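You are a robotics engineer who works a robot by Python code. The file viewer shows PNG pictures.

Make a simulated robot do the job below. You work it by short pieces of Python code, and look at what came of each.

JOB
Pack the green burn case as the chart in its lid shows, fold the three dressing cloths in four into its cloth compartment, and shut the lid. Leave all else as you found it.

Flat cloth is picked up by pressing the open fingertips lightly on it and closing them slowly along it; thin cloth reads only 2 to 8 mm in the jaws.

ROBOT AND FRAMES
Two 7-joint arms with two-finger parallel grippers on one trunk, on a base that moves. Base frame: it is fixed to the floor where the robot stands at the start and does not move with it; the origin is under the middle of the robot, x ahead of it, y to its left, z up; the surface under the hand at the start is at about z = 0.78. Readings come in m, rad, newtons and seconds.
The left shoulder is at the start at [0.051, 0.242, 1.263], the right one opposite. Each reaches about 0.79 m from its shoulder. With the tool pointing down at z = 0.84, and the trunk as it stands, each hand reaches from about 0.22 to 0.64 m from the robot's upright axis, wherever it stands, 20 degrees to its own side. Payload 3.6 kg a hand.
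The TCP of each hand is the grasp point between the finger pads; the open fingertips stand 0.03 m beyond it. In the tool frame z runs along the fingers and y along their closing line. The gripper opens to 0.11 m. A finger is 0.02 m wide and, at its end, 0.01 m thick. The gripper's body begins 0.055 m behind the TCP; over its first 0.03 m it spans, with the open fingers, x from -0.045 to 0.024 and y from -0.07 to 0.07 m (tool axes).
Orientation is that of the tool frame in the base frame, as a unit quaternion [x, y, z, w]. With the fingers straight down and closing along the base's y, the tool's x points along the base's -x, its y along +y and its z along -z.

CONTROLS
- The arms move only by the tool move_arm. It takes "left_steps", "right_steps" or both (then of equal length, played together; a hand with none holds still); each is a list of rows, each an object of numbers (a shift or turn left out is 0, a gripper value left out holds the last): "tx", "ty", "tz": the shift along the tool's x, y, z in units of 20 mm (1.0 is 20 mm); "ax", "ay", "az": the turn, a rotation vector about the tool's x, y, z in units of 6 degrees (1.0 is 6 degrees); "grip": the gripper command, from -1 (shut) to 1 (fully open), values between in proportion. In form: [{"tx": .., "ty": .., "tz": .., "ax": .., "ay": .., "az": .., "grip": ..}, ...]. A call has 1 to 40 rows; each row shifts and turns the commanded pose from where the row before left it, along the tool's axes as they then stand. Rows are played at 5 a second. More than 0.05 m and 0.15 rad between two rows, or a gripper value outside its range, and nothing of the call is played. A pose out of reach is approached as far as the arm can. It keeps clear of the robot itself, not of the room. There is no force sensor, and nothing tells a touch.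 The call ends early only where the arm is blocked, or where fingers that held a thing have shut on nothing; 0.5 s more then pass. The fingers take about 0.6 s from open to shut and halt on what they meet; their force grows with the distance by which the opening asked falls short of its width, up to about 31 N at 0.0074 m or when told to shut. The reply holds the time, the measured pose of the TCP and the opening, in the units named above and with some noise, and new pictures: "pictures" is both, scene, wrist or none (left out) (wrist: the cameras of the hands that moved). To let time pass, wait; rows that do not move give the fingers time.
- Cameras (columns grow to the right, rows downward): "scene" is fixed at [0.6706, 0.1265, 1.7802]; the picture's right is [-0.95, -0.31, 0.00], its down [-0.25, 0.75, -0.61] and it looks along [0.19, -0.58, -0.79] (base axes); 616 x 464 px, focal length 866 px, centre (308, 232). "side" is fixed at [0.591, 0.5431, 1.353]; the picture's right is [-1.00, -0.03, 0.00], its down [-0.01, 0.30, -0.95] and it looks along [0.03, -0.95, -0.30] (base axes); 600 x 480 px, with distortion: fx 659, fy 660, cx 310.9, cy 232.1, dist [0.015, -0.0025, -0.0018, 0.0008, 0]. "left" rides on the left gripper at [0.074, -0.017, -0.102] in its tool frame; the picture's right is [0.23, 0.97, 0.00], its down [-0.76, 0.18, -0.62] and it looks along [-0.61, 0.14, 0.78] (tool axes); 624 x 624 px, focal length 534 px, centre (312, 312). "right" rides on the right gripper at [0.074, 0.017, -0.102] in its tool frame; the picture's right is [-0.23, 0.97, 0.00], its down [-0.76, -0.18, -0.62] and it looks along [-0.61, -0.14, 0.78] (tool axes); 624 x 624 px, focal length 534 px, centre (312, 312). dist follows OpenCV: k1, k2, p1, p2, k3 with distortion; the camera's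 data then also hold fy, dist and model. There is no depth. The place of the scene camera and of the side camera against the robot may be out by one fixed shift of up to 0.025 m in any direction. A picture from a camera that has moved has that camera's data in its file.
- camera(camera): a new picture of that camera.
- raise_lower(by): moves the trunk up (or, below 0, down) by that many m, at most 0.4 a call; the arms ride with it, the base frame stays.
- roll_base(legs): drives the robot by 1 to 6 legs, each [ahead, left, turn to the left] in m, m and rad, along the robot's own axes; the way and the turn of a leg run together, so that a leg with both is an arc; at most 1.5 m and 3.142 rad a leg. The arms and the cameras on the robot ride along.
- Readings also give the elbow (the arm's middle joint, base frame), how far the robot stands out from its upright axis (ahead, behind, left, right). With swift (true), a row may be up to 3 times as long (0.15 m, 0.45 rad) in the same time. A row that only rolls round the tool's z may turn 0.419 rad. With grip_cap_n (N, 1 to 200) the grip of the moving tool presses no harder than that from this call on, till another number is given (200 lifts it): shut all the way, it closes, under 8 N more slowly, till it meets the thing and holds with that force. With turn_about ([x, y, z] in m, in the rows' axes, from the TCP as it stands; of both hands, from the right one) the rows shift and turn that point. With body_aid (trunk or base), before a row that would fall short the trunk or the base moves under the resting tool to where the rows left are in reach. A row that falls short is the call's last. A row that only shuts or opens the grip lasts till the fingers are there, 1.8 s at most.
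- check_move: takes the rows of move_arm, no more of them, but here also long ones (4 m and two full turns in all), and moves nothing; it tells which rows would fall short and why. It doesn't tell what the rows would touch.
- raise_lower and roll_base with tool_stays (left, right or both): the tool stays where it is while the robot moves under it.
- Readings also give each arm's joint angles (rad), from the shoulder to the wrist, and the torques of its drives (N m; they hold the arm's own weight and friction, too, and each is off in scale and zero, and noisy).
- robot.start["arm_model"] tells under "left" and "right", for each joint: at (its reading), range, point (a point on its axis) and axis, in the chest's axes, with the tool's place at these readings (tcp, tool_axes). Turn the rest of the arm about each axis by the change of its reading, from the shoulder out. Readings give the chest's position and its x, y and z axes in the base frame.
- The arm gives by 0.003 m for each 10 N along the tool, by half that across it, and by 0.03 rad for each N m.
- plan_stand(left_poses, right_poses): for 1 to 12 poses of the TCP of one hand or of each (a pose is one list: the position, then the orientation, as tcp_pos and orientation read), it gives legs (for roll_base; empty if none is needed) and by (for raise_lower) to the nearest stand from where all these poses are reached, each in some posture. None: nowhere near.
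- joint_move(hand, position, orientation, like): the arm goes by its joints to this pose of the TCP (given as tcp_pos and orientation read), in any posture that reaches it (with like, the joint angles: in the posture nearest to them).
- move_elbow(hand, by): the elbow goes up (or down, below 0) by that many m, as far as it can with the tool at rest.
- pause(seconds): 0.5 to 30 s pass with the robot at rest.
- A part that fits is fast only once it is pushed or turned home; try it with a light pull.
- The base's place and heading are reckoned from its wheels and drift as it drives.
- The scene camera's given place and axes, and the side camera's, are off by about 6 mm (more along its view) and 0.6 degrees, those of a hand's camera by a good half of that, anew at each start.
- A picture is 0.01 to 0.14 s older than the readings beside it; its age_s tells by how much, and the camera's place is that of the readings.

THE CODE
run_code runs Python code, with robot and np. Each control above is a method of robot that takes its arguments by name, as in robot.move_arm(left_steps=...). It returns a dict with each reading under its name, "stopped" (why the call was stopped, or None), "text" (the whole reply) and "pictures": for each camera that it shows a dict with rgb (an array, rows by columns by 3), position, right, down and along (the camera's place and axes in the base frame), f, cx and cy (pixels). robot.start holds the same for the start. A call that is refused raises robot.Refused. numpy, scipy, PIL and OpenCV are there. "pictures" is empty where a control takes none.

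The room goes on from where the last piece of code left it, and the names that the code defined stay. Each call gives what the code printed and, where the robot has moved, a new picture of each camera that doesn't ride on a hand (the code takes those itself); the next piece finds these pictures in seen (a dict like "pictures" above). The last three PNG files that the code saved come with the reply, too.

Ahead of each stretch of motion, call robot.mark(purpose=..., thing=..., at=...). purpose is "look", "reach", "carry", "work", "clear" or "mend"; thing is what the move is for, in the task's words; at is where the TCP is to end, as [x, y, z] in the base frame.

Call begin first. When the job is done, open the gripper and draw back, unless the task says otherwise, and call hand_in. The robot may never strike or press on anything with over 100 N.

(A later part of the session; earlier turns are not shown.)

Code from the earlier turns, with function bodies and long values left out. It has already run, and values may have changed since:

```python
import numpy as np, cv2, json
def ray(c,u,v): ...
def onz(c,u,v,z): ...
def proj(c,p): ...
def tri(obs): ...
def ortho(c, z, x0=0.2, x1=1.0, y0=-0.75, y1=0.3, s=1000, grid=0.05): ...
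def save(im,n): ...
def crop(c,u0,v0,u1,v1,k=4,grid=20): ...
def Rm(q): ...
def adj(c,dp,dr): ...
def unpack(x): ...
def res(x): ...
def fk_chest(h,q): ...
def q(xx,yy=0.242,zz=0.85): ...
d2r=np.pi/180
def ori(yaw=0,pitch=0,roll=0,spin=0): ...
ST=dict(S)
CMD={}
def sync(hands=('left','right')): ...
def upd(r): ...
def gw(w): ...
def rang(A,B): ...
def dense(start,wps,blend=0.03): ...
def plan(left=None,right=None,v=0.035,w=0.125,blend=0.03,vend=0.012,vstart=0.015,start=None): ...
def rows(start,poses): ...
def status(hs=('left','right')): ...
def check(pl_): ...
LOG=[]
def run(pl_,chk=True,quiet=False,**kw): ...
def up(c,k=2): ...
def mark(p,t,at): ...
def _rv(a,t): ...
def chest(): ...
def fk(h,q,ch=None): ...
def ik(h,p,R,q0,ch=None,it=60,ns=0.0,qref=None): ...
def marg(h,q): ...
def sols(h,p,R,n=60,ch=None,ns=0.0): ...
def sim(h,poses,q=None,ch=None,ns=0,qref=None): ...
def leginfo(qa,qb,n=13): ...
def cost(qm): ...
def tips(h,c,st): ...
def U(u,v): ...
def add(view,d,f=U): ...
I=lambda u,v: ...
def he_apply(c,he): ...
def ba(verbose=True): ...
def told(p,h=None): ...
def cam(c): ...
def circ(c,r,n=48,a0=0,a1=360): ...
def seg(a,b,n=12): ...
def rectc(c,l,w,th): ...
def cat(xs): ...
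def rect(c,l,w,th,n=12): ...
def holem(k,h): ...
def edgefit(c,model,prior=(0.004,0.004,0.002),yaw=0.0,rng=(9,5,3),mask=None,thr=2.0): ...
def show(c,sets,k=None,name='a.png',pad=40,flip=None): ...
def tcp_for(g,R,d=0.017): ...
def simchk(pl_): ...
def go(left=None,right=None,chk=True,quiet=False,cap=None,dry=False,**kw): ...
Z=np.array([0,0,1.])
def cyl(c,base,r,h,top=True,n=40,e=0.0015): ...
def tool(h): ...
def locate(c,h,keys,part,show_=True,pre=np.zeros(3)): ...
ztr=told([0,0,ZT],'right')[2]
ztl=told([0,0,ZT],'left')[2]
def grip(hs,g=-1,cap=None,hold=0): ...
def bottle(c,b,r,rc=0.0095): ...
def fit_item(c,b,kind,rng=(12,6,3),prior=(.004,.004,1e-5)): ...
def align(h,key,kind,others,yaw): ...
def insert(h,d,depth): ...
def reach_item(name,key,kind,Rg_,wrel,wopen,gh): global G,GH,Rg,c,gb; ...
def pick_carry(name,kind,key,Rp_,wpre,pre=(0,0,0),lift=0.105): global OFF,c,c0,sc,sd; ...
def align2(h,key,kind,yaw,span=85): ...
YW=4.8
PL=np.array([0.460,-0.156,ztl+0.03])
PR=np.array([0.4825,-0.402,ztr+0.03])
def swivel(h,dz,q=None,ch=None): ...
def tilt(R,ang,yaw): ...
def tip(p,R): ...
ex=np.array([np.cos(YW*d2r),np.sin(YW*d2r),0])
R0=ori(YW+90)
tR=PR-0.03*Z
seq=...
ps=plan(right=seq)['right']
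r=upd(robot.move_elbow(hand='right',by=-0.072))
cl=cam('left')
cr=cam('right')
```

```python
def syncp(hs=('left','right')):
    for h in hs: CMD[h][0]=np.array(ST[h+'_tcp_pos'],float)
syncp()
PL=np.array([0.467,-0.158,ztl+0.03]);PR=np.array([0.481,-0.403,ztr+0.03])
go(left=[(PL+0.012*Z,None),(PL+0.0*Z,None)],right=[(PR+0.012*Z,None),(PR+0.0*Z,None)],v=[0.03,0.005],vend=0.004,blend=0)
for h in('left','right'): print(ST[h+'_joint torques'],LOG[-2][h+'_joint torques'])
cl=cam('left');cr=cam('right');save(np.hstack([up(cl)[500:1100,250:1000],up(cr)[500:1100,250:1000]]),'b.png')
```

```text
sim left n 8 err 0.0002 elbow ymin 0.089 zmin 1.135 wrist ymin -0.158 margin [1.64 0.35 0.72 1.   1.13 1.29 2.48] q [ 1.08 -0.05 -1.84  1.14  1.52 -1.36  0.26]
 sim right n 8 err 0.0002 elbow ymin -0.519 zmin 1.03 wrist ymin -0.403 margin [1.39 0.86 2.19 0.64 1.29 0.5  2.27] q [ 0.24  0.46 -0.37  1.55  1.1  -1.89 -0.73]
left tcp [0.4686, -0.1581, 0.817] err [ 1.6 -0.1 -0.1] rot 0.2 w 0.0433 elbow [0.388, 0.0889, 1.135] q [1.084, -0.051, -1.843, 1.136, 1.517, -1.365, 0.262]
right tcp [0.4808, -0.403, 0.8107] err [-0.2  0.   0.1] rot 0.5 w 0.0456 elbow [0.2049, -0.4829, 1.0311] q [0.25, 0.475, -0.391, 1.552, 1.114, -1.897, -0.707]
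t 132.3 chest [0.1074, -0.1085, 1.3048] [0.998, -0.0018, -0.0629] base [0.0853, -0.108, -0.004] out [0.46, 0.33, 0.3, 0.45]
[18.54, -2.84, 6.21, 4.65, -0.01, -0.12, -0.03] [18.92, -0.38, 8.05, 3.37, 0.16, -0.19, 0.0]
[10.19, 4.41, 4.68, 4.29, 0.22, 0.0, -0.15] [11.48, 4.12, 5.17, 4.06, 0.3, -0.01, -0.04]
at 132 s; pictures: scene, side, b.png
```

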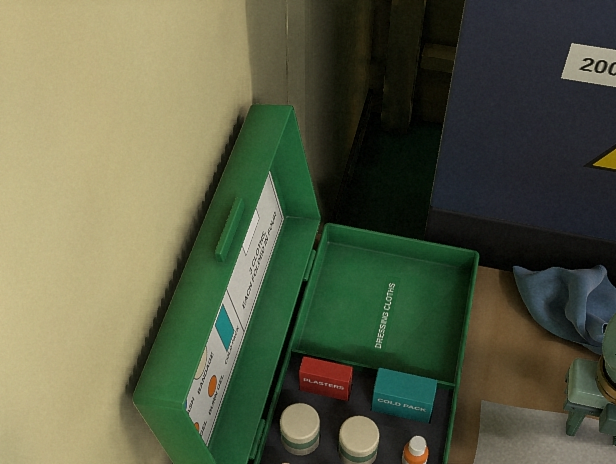

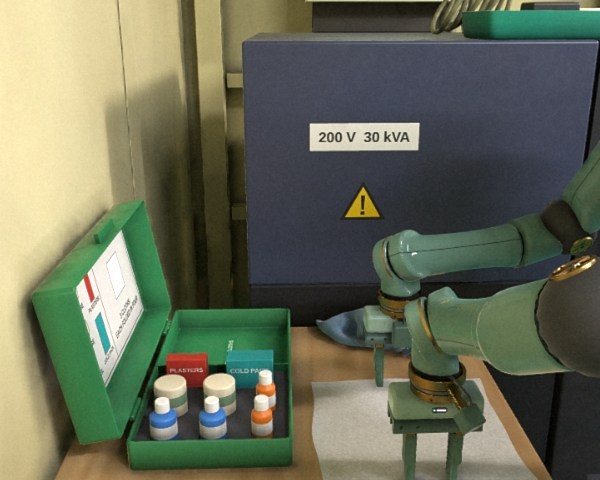

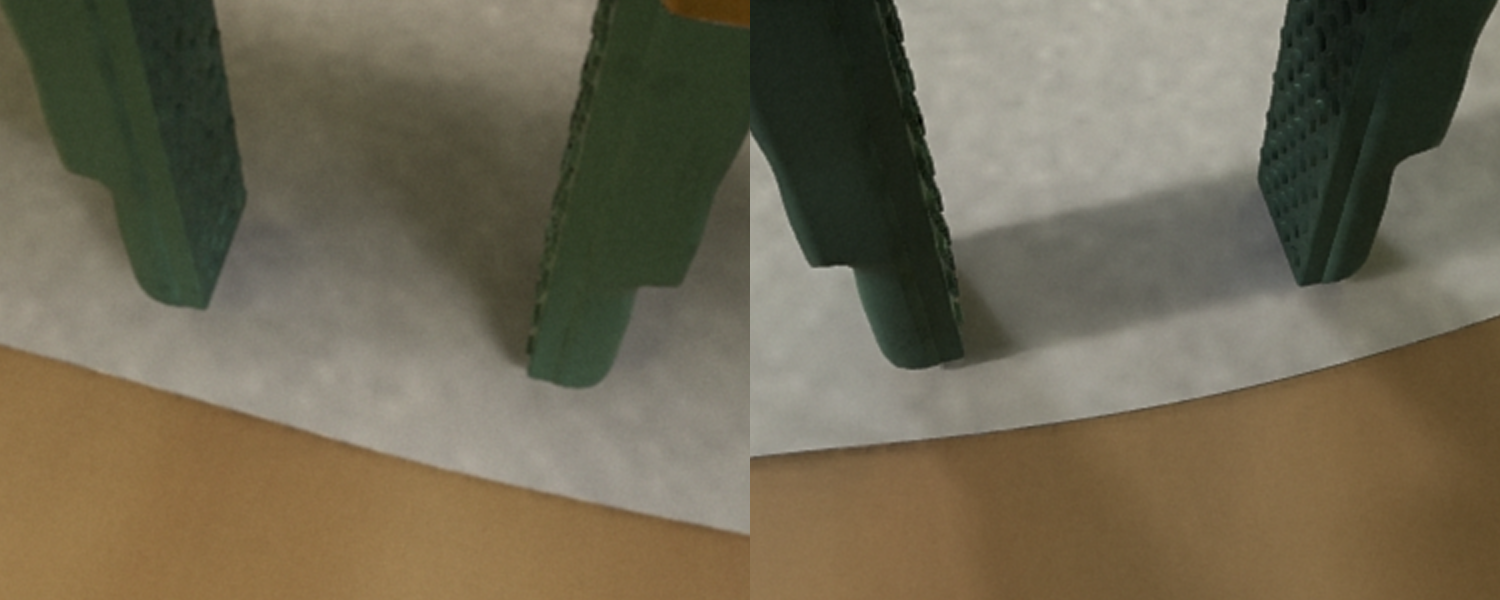

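```python
def press(hs,step=0.002,want=0.0011,nmax=6):
    for i in range(nmax):
        e={h:ST[h+'_tcp_pos'][2]-CMD[h][0][2] for h in hs}
        todo=[h for h in hs if e[h]<want]
        print('  z',{h:(ST[h+'_tcp_pos'][2],round(e[h]*1000,1),ST[h+'_joint torques'][0]) for h in hs})
        if not todo: return True
        run({h:[(CMD[h][0]-(step if e[h]<0.0006 else step/2)*Z,CMD[h][1],CMD[h][2])] for h in todo},chk=False,quiet=True)
    return False
press(['left','right'])
cl=cam('left');cr=cam('right');save(np.hstack([up(cl)[500:1100,250:1000],up(cr)[500:1100,250:1000]]),'b.png')
```

```text
z {'left': (0.817, np.float64(-0.1), 18.54), 'right': (0.8107, np.float64(0.1), 10.19)}
  z {'left': (0.815, np.float64(-0.1), 17.62), 'right': (0.8096, np.float64(1.0), 9.25)}
  z {'left': (0.813, np.float64(-0.1), 17.19), 'right': (0.8096, np.float64(2.0), 8.44)}
  z {'left': (0.8129, np.float64(1.8), 15.56), 'right': (0.8096, np.float64(2.0), 8.45)}
at 136 s; pictures: scene, side, b.png
```

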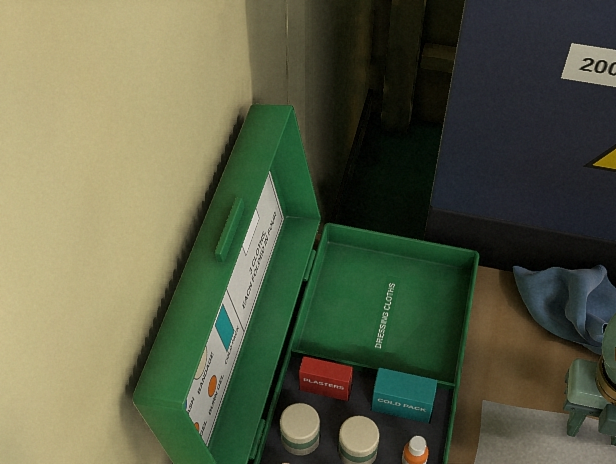

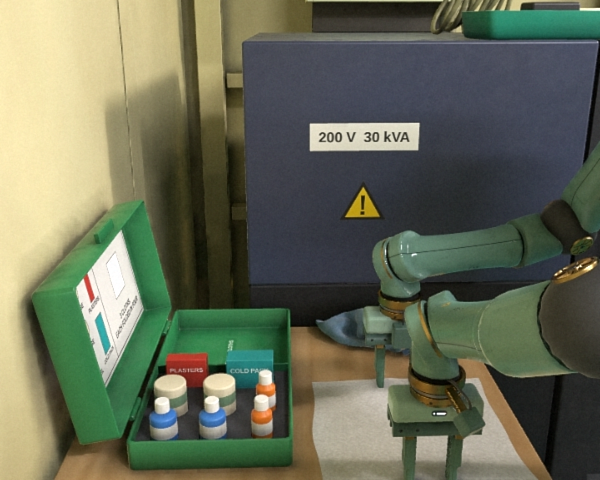

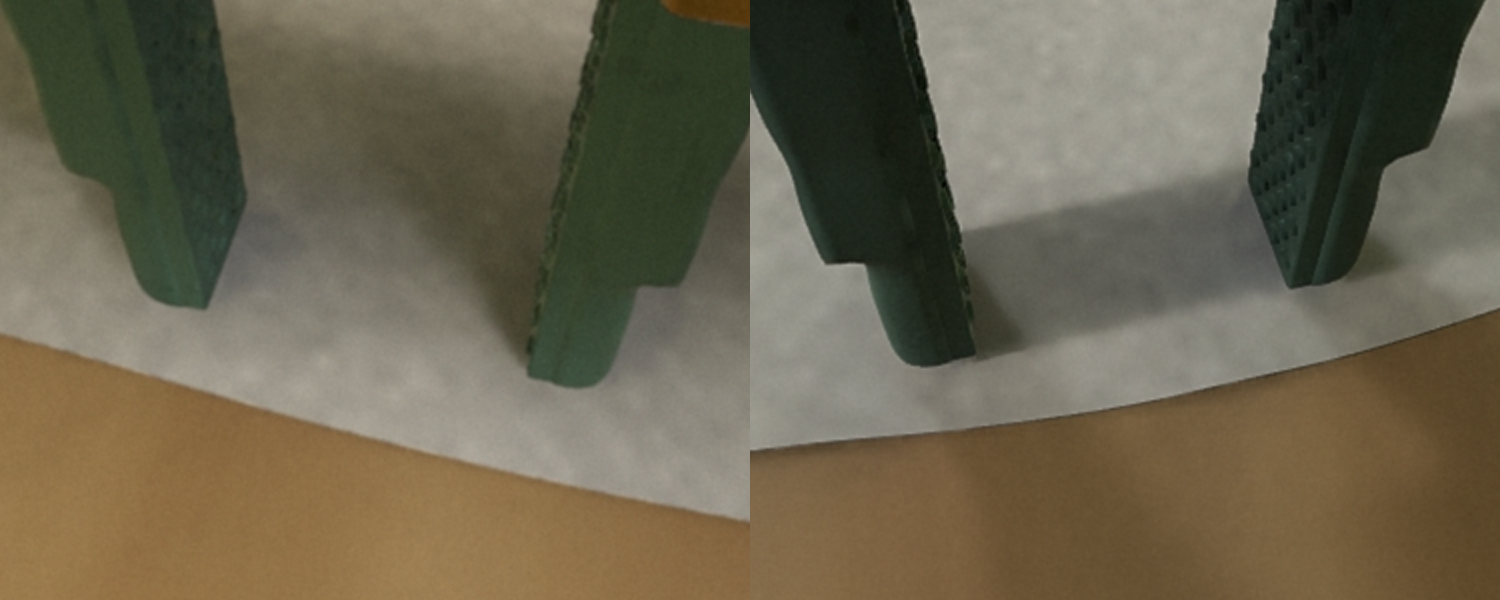

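```python
ZC={'left':0.813,'right':0.8096}
def slowshut(hs,w0,step=0.005):
    ws=list(np.arange(w0-step,0.0115,-step))
    r=upd(robot.move_arm(**{h+'_steps':[dict(grip=gw(w)) for w in ws]+[dict(grip=-1)]*2 for h in hs},grip_cap_n=200))
    for h in hs: CMD[h][2]=-1
    print('shut',[ST[h+'_width'] for h in hs],r['stopped'],ST['clock'])
def both(name='b.png',k=1.1):
    global cl,cr
    cl=cam('left');cr=cam('right');save(np.hstack([up(cl,k),up(cr,k)]),name)
slowshut(['left','right'],0.044);status();both()
```

```text
shut [0.0019, 0.0019] None 139.8
left tcp [0.4681, -0.159, 0.8129] err [ 1.1 -1.   1.8] rot 0.3 w 0.0019 elbow [0.3851, 0.0871, 1.132] q [1.072, -0.058, -1.84, 1.115, 1.506, -1.353, 0.248]
right tcp [0.4809, -0.4035, 0.8096] err [-0.1 -0.5  2. ] rot 0.5 w 0.0019 elbow [0.206, -0.4832, 1.031] q [0.251, 0.475, -0.393, 1.543, 1.114, -1.888, -0.714]
t 139.8 chest [0.1067, -0.1078, 1.3048] [0.9981, -0.0018, -0.062] base [0.0853, -0.108, -0.004] out [0.46, 0.33, 0.3, 0.45]
at 140 s; pictures: scene, side, b.png
```

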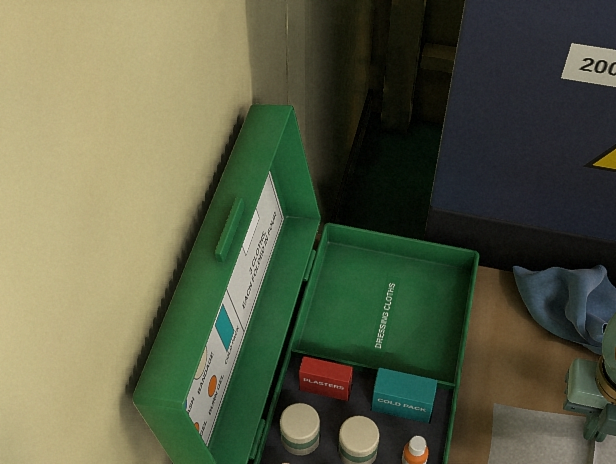

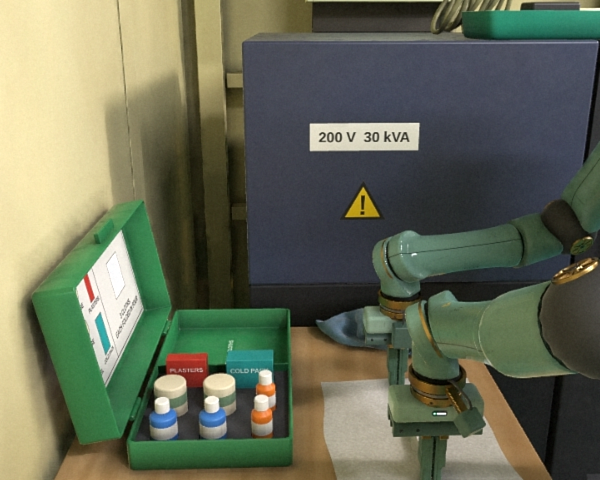

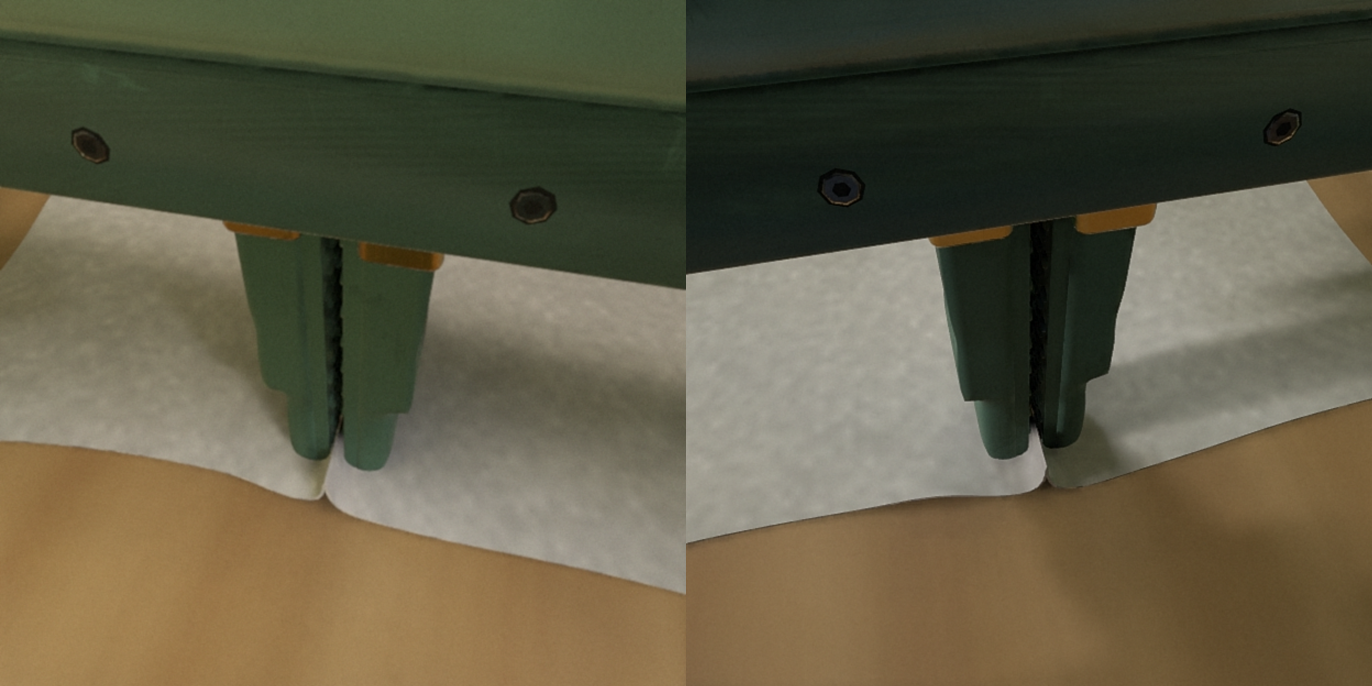

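```python
mark('work','white dressing cloth',PR+0.15*Z+0.1*ex)
l0=CMD['left'][0].copy();r0=CMD['right'][0].copy()
go(left=[(l0+0.03*Z,None),(l0+0.11*Z+0.01*ex,None),(l0+0.165*Z+0.10*ex,None)],right=[(r0+0.03*Z,None),(r0+0.11*Z+0.01*ex,None),(r0+0.165*Z+0.10*ex,None)],v=[0.01,0.02,0.02],vstart=0.006,vend=0.006)
both()
```

```text
sim left n 13 err 0.0002 elbow ymin 0.09 zmin 1.136 wrist ymin -0.158 margin [1.58 0.35 0.73 1.07 0.98 1.2  2.59] q [ 1.38 -0.02 -1.66  1.11  1.88 -1.66  0.17]
 sim right n 13 err 0.0001 elbow ymin -0.502 zmin 1.032 wrist ymin -0.403 margin [1.4  0.86 2.15 0.74 1.26 0.39 2.3 ] q [ 0.68  0.45 -0.42  1.5   1.6  -2.47 -0.33]
left tcp [0.5674, -0.1501, 0.9752] err [ 0.8 -0.5 -0.9] rot 0.2 w 0.0019 elbow [0.4291, 0.098, 1.225] q [1.389, -0.019, -1.67, 1.112, 1.885, -1.648, 0.173]
right tcp [0.5815, -0.3949, 0.972] err [ 0.9 -0.3 -0.6] rot 0.5 w 0.0019 elbow [0.3149, -0.4769, 1.088] q [0.686, 0.456, -0.419, 1.501, 1.609, -2.477, -0.321]
t 143.0 chest [0.1077, -0.1085, 1.3046] [0.998, -0.0018, -0.0631] base [0.0853, -0.108, -0.004] out [0.56, 0.33, 0.3, 0.44]
at 144 s; pictures: scene, side, b.png
```

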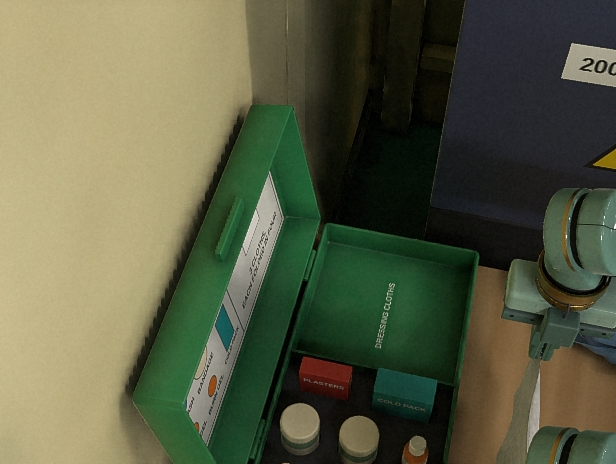

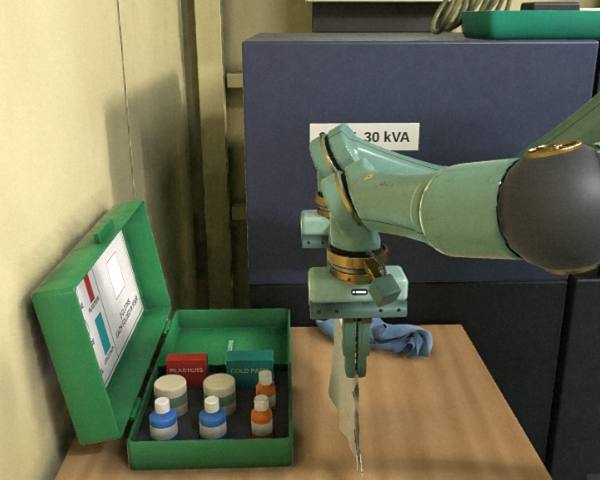

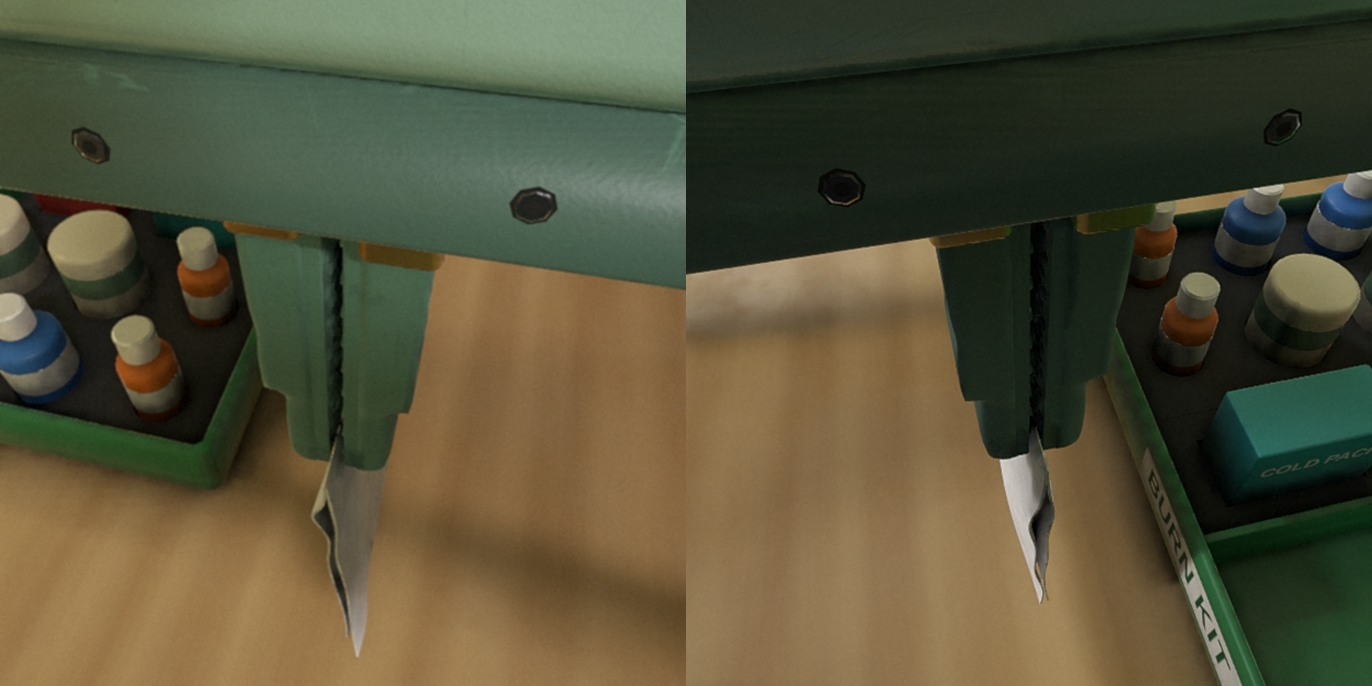

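```python
def laypath(h,t0,R0,dirv,pts):
    """t0 fingertip start; pts: (advance, tip height over table, tilt)"""
    yaw=np.degrees(np.arctan2(-dirv[1],-dirv[0]));o=[]
    for s,hh,ti in pts:
        R=tilt(R0,ti,yaw);t=t0+s*dirv;t[2]=ZC[h]-0.03+hh;o.append((tip(t,R),R))
    return o
PTS=[(0.018,0.128,4),(0.10,0.055,20),(0.165,0.013,32)]
W={h:laypath(h,CMD[h][0]+0.03*CMD[h][1][:,2],CMD[h][1],-ex,PTS) for h in('left','right')}
mark('work','white dressing cloth',W['right'][-1][0])
go(**W,v=0.016,vstart=0.006,vend=0.006)
both('a.png')
```

```text
sim left n 16 err 0.0 elbow ymin 0.067 zmin 1.119 wrist ymin -0.173 margin [1.59 0.27 0.4  0.96 1.01 1.11 1.81] q [ 1.04 -0.13 -2.17  1.54  0.99 -1.75  1.19]
 sim right n 16 err 0.0 elbow ymin -0.521 zmin 1.036 wrist ymin -0.418 margin [0.77 0.86 2.16 0.51 1.31 0.43 2.13] q [-0.38  0.59 -0.22  2.    0.47 -1.03 -0.87]
left tcp [0.3874, -0.1651, 0.8203] err [ 1.  -0.3 -1.1] rot 0.3 w 0.0019 elbow [0.3681, 0.0719, 1.1129] q [1.016, -0.117, -2.138, 1.541, 0.96, -1.759, 1.173]
right tcp [0.4007, -0.4093, 0.818] err [ 0.3  0.5 -0. ] rot 0.5 w 0.0019 elbow [0.041, -0.5202, 1.0539] q [-0.375, 0.597, -0.227, 2.0, 0.469, -1.042, -0.857]
t 148.3 chest [0.1075, -0.1084, 1.3044] [0.998, -0.0018, -0.0629] base [0.0853, -0.108, -0.004] out [0.36, 0.33, 0.3, 0.49]
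at 148 s; pictures: scene, side, a.png
```

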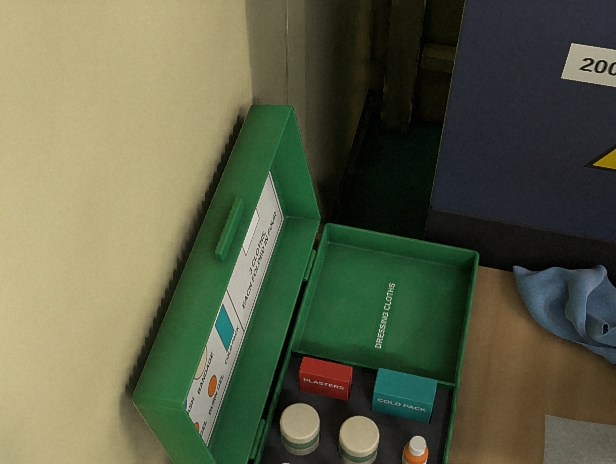

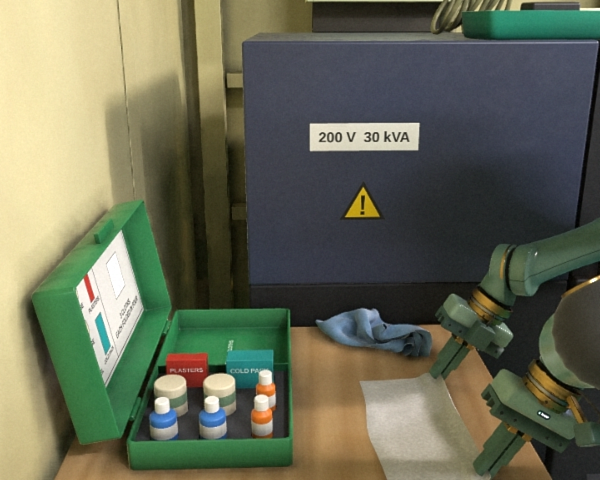

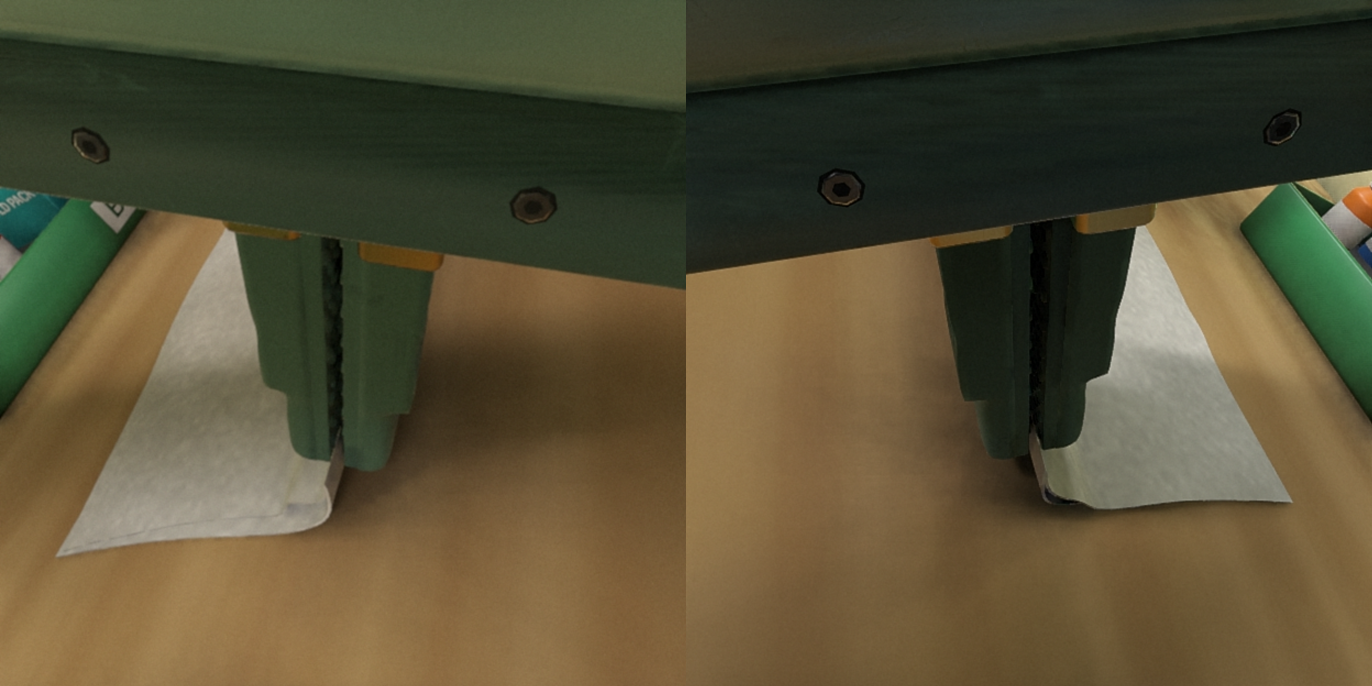

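```python
mark('clear','white dressing cloth',CMD['right'][0]+0.05*Z)
grip(['left','right'],gw(0.02))
l0,Rl0,_=CMD['left'];r0,Rr0,_=CMD['right']
mark('reach','white dressing cloth',[0.465,-0.28,0.81])
go(left=[(l0-0.03*Rl0[:,2]-0.005*ex,None),(l0-0.03*Rl0[:,2]+0.04*Z,None),([0.44,0.05,1.03],ori(-55,-5),gw(0.045))],
   right=[(r0-0.03*Rr0[:,2]-0.005*ex,None),(r0-0.03*Rr0[:,2]+0.04*Z,None),([0.46,-0.28,0.95],ori(YW,0),gw(0.06))],w=0.14,vstart=0.008)
both();save(ortho(cr,ZC['right']-0.03,0.34,0.62,-0.47,-0.1,3000,0.02),'a.png')
```

```text
grip [0.0198, 0.0201] t 149.7 None
 sim left n 16 err 0.0 elbow ymin 0.072 zmin 1.114 wrist ymin -0.175 margin [1.52 0.29 0.44 0.37 0.88 0.82 1.67] q [ 1.44  0.71 -1.64  2.11  1.99 -1.89  1.06]
 sim right n 16 err 0.0193 elbow ymin -0.538 zmin 0.991 wrist ymin -0.42 margin [0.68 0.02 2.36 0.23 2.06 0.02 2.06] q [ 0.22 -0.38  0.08  1.98  0.8  -2.84  0.95]
left tcp [0.4415, 0.0498, 1.029] err [ 1.5 -0.2 -1. ] rot 0.1 w 0.0441 elbow [0.3521, 0.304, 1.167] q [1.045, 0.663, -1.189, 2.108, 2.101, -2.384, 1.26]
right tcp [0.4617, -0.2797, 0.9487] err [ 1.7  0.3 -1.3] rot 0.5 w 0.0581 elbow [0.28, -0.4929, 1.0709] q [0.572, 0.541, -0.801, 1.97, 1.7, -2.417, 1.778]
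t 155.5 chest [0.1077, -0.1083, 1.3047] [0.998, -0.0018, -0.063] base [0.0853, -0.108, -0.004] out [0.43, 0.33, 0.48, 0.46]
at 156 s; pictures: scene, side, b.png, a.png
```

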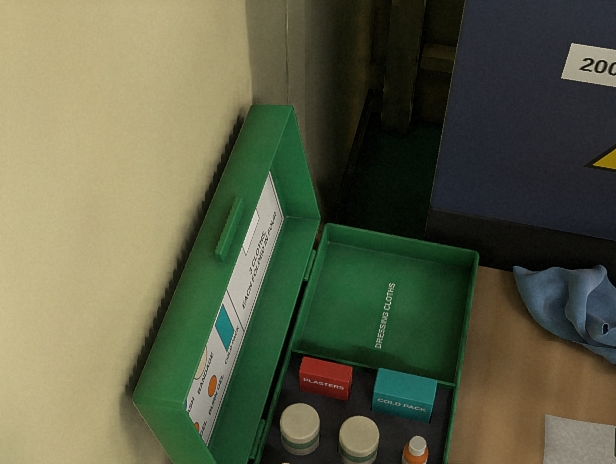

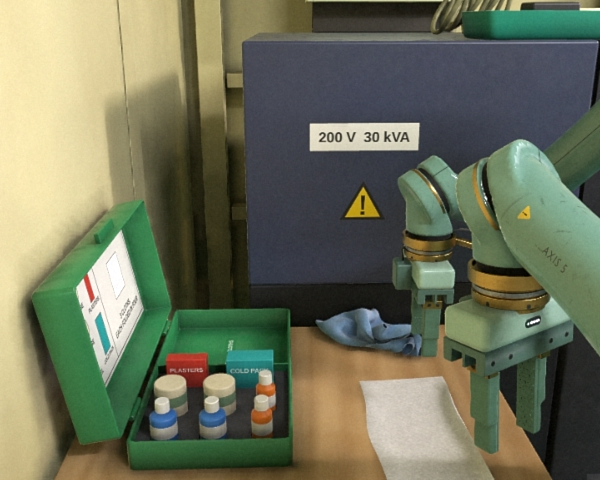

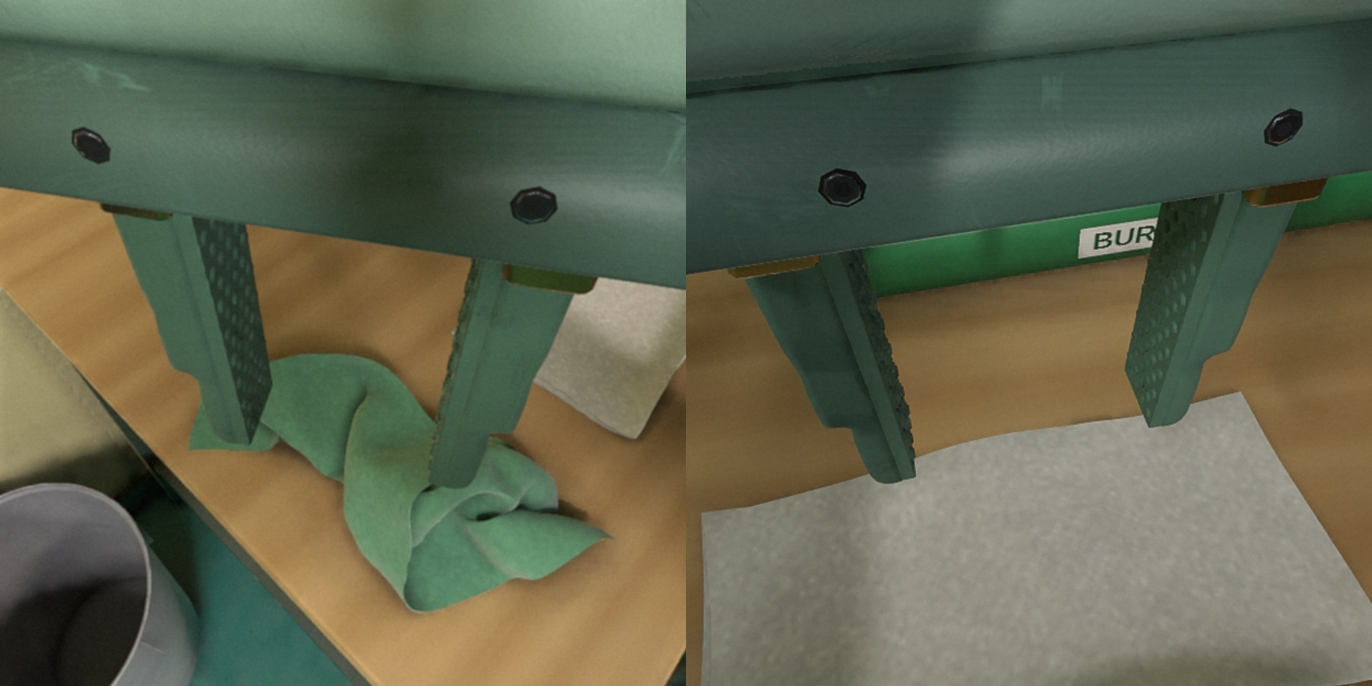

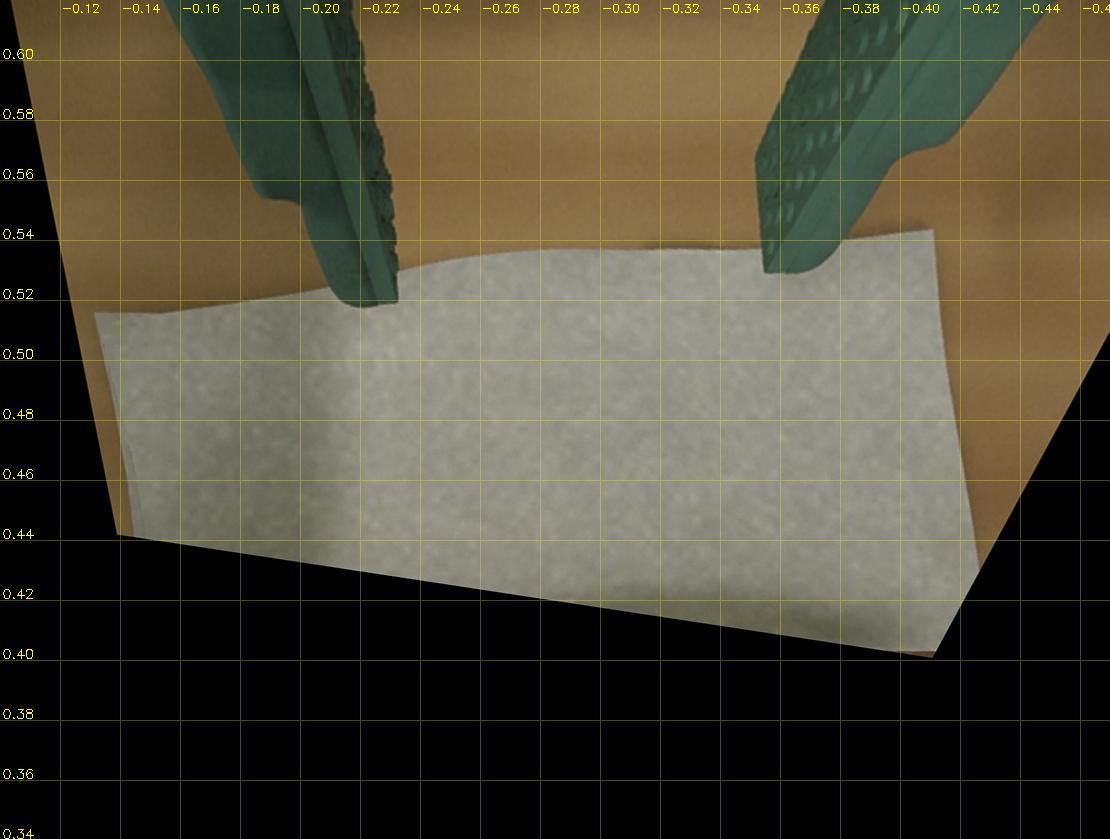

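```python
syncp(['right']);P2=np.array([0.462,-0.282,0.8096]);R2=ori(6.5)
go(right=[(P2+0.012*Z,R2),(P2-0.001*Z,None)],v=[0.03,0.005],vend=0.004,blend=0)
press(['right'])
slowshut(['right'],0.058);status(['right']);both()
```

```text
sim right n 8 err 0.0001 elbow ymin -0.487 zmin 1.028 wrist ymin -0.282 margin [1.51 0.81 1.79 0.57 1.25 0.49 1.3 ] q [ 0.36  0.41 -0.75  1.61  1.1  -1.89  1.19]
right tcp [0.461, -0.2824, 0.8096] err [-1.  -0.4  1. ] rot 0.3 w 0.0581 elbow [0.2341, -0.4592, 1.0301] q [0.368, 0.422, -0.773, 1.616, 1.119, -1.892, 1.208]
t 157.6 chest [0.1072, -0.1081, 1.3045] [0.998, -0.0018, -0.0627] base [0.0853, -0.108, -0.004] out [0.43, 0.33, 0.48, 0.43]
  z {'right': (0.8096, np.float64(1.0), 9.77)}
  z {'right': (0.8096, np.float64(2.0), 9.19)}
shut [0.0023] None 162.5
right tcp [0.4611, -0.2826, 0.8096] err [-0.9 -0.6  2. ] rot 0.2 w 0.0023 elbow [0.2352, -0.4589, 1.0299] q [0.368, 0.422, -0.771, 1.616, 1.121, -1.89, 1.206]
t 162.5 chest [0.1071, -0.1082, 1.3045] [0.998, -0.0018, -0.0627] base [0.0854, -0.108, -0.004] out [0.43, 0.33, 0.48, 0.43]
at 163 s; pictures: scene, side, b.png
```

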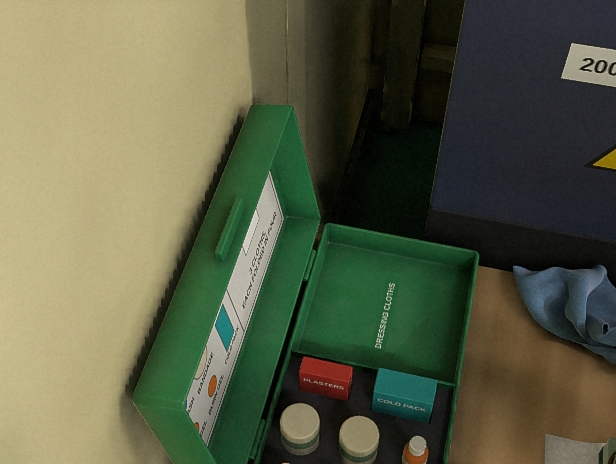

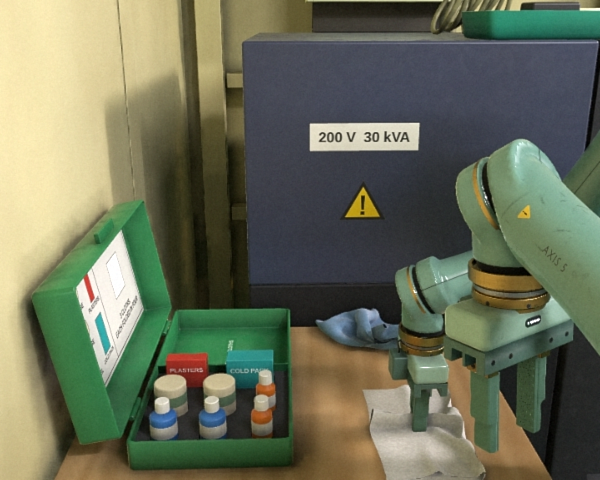

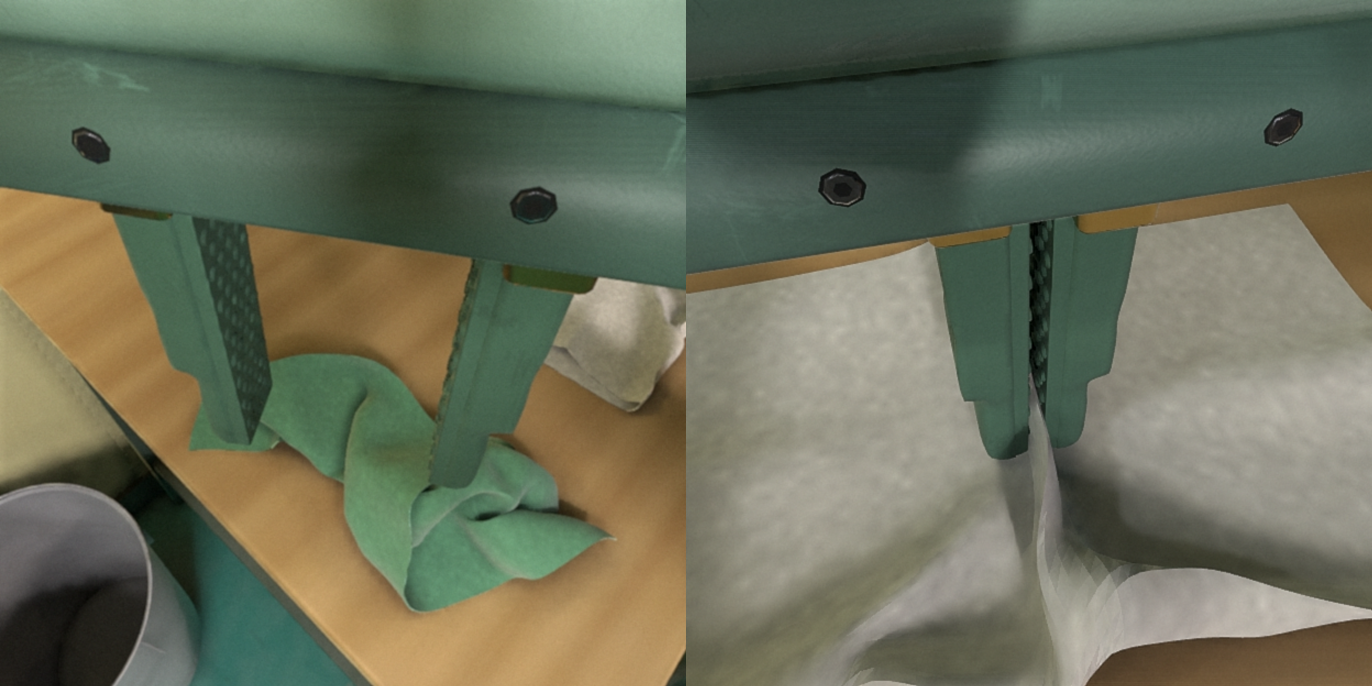

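```python
sd=cam('side');sc=cam('scene')
save(crop(sd,345,370,505,480,8,10),'a.png');save(crop(cl,0,220,140,400,6,10)[::-1,::-1].copy(),'b.png');save(ortho(cr,ZC['right']-0.03,0.36,0.58,-0.43,-0.14,4000,0.02),'c.png')
```

```text
at 163 s; pictures: a.png, b.png, c.png
```

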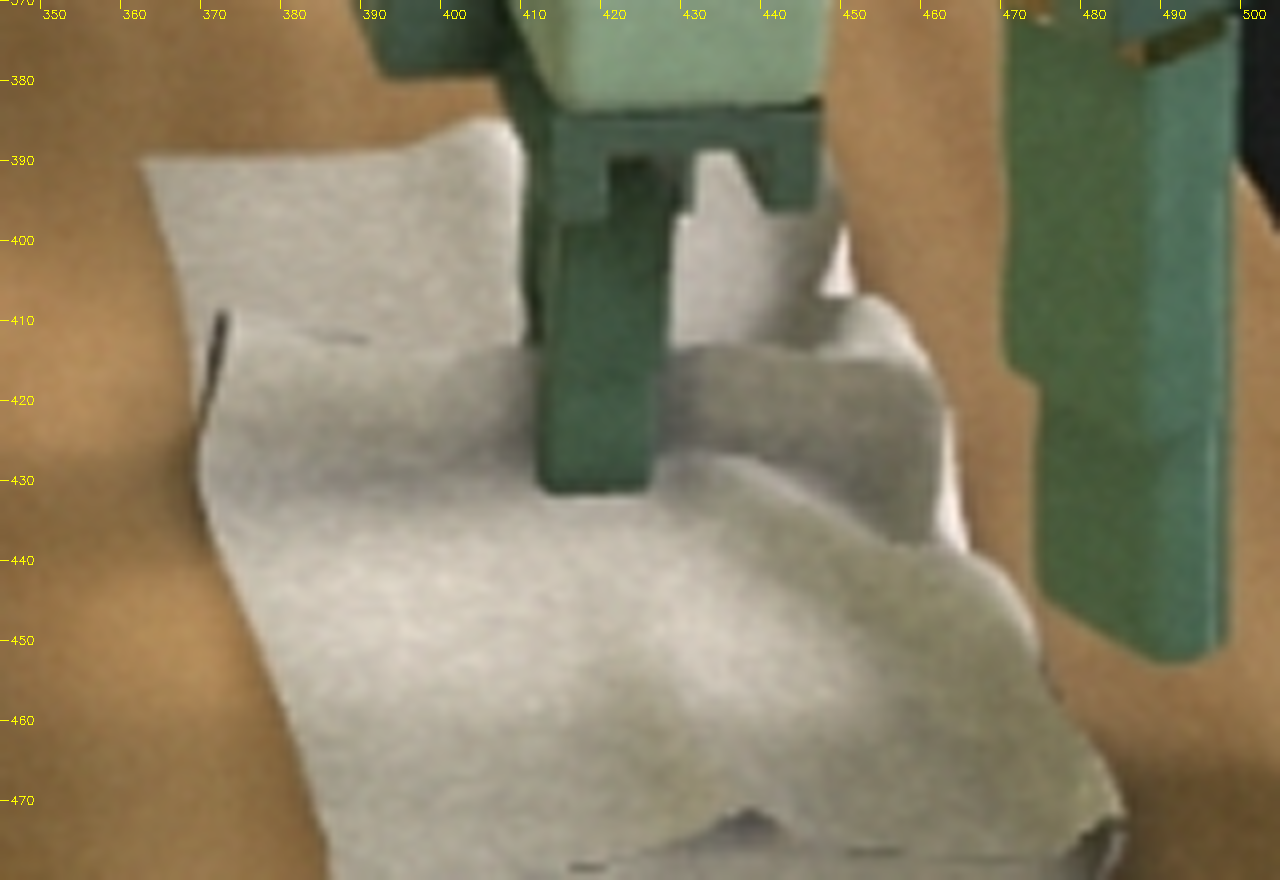

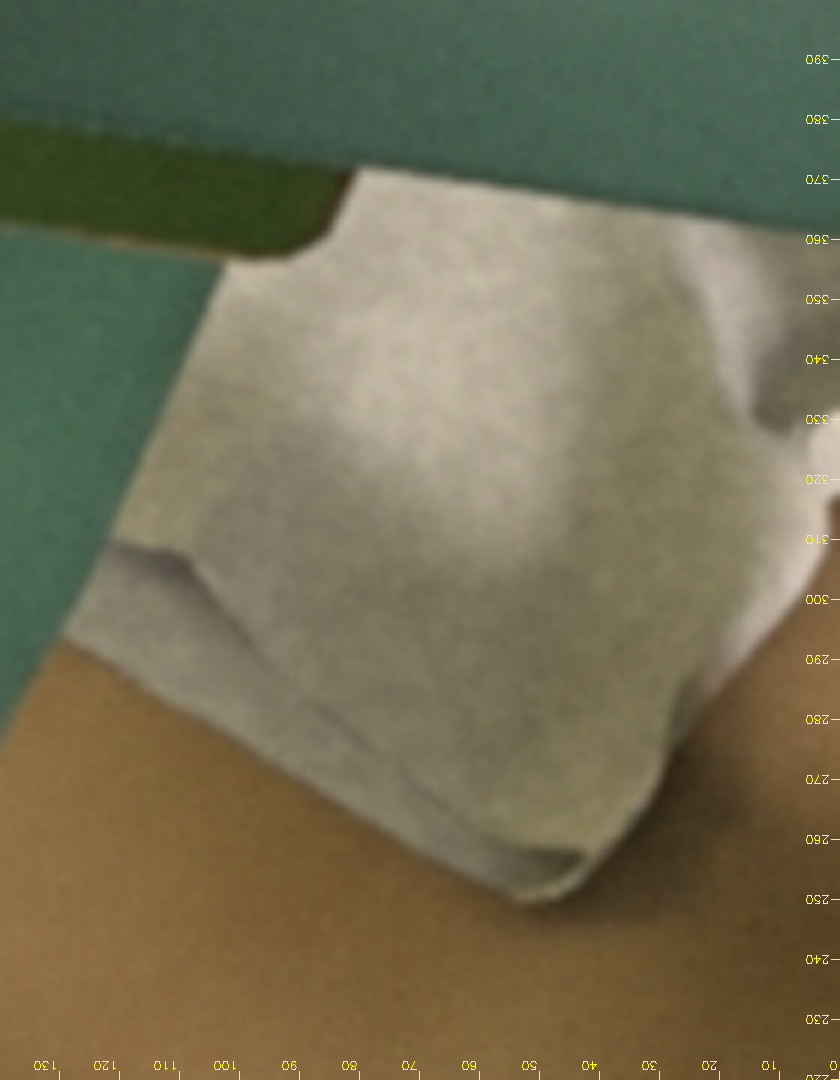

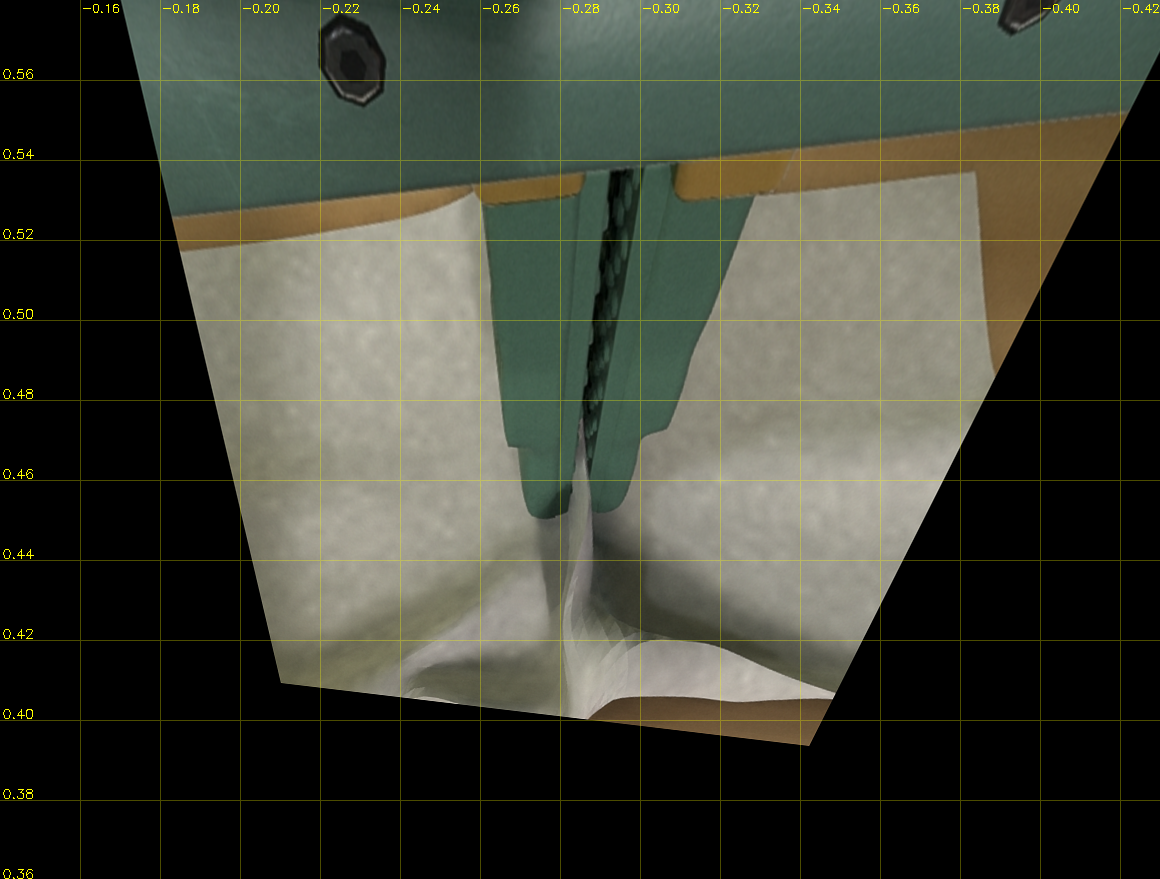

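```python
r0=CMD['right'][0].copy();mark('work','white dressing cloth',r0+0.17*Z)
go(right=[(r0+0.03*Z,None),(r0+0.12*Z,None),(r0+0.175*Z+[0.05,-0.02,0],None)],v=[0.01,0.018,0.018],vstart=0.006,vend=0.006)
both();sd=cam('side');save(crop(sd,300,280,500,480,5,10),'a.png')
```

```text
sim right n 13 err 0.0002 elbow ymin -0.492 zmin 1.031 wrist ymin -0.302 margin [1.52 0.83 1.8  0.6  1.05 0.38 1.31] q [ 0.7   0.53 -0.74  1.84  1.81 -2.48  1.69]
right tcp [0.5118, -0.3019, 0.9829] err [-0.2  0.1  0.3] rot 0.3 w 0.0023 elbow [0.3102, -0.4951, 1.0951] q [0.71, 0.543, -0.754, 1.843, 1.822, -2.47, 1.693]
t 165.6 chest [0.1075, -0.1082, 1.3044] [0.998, -0.0018, -0.063] base [0.0853, -0.108, -0.004] out [0.48, 0.33, 0.48, 0.46]
at 167 s; pictures: scene, side, b.png, a.png
```

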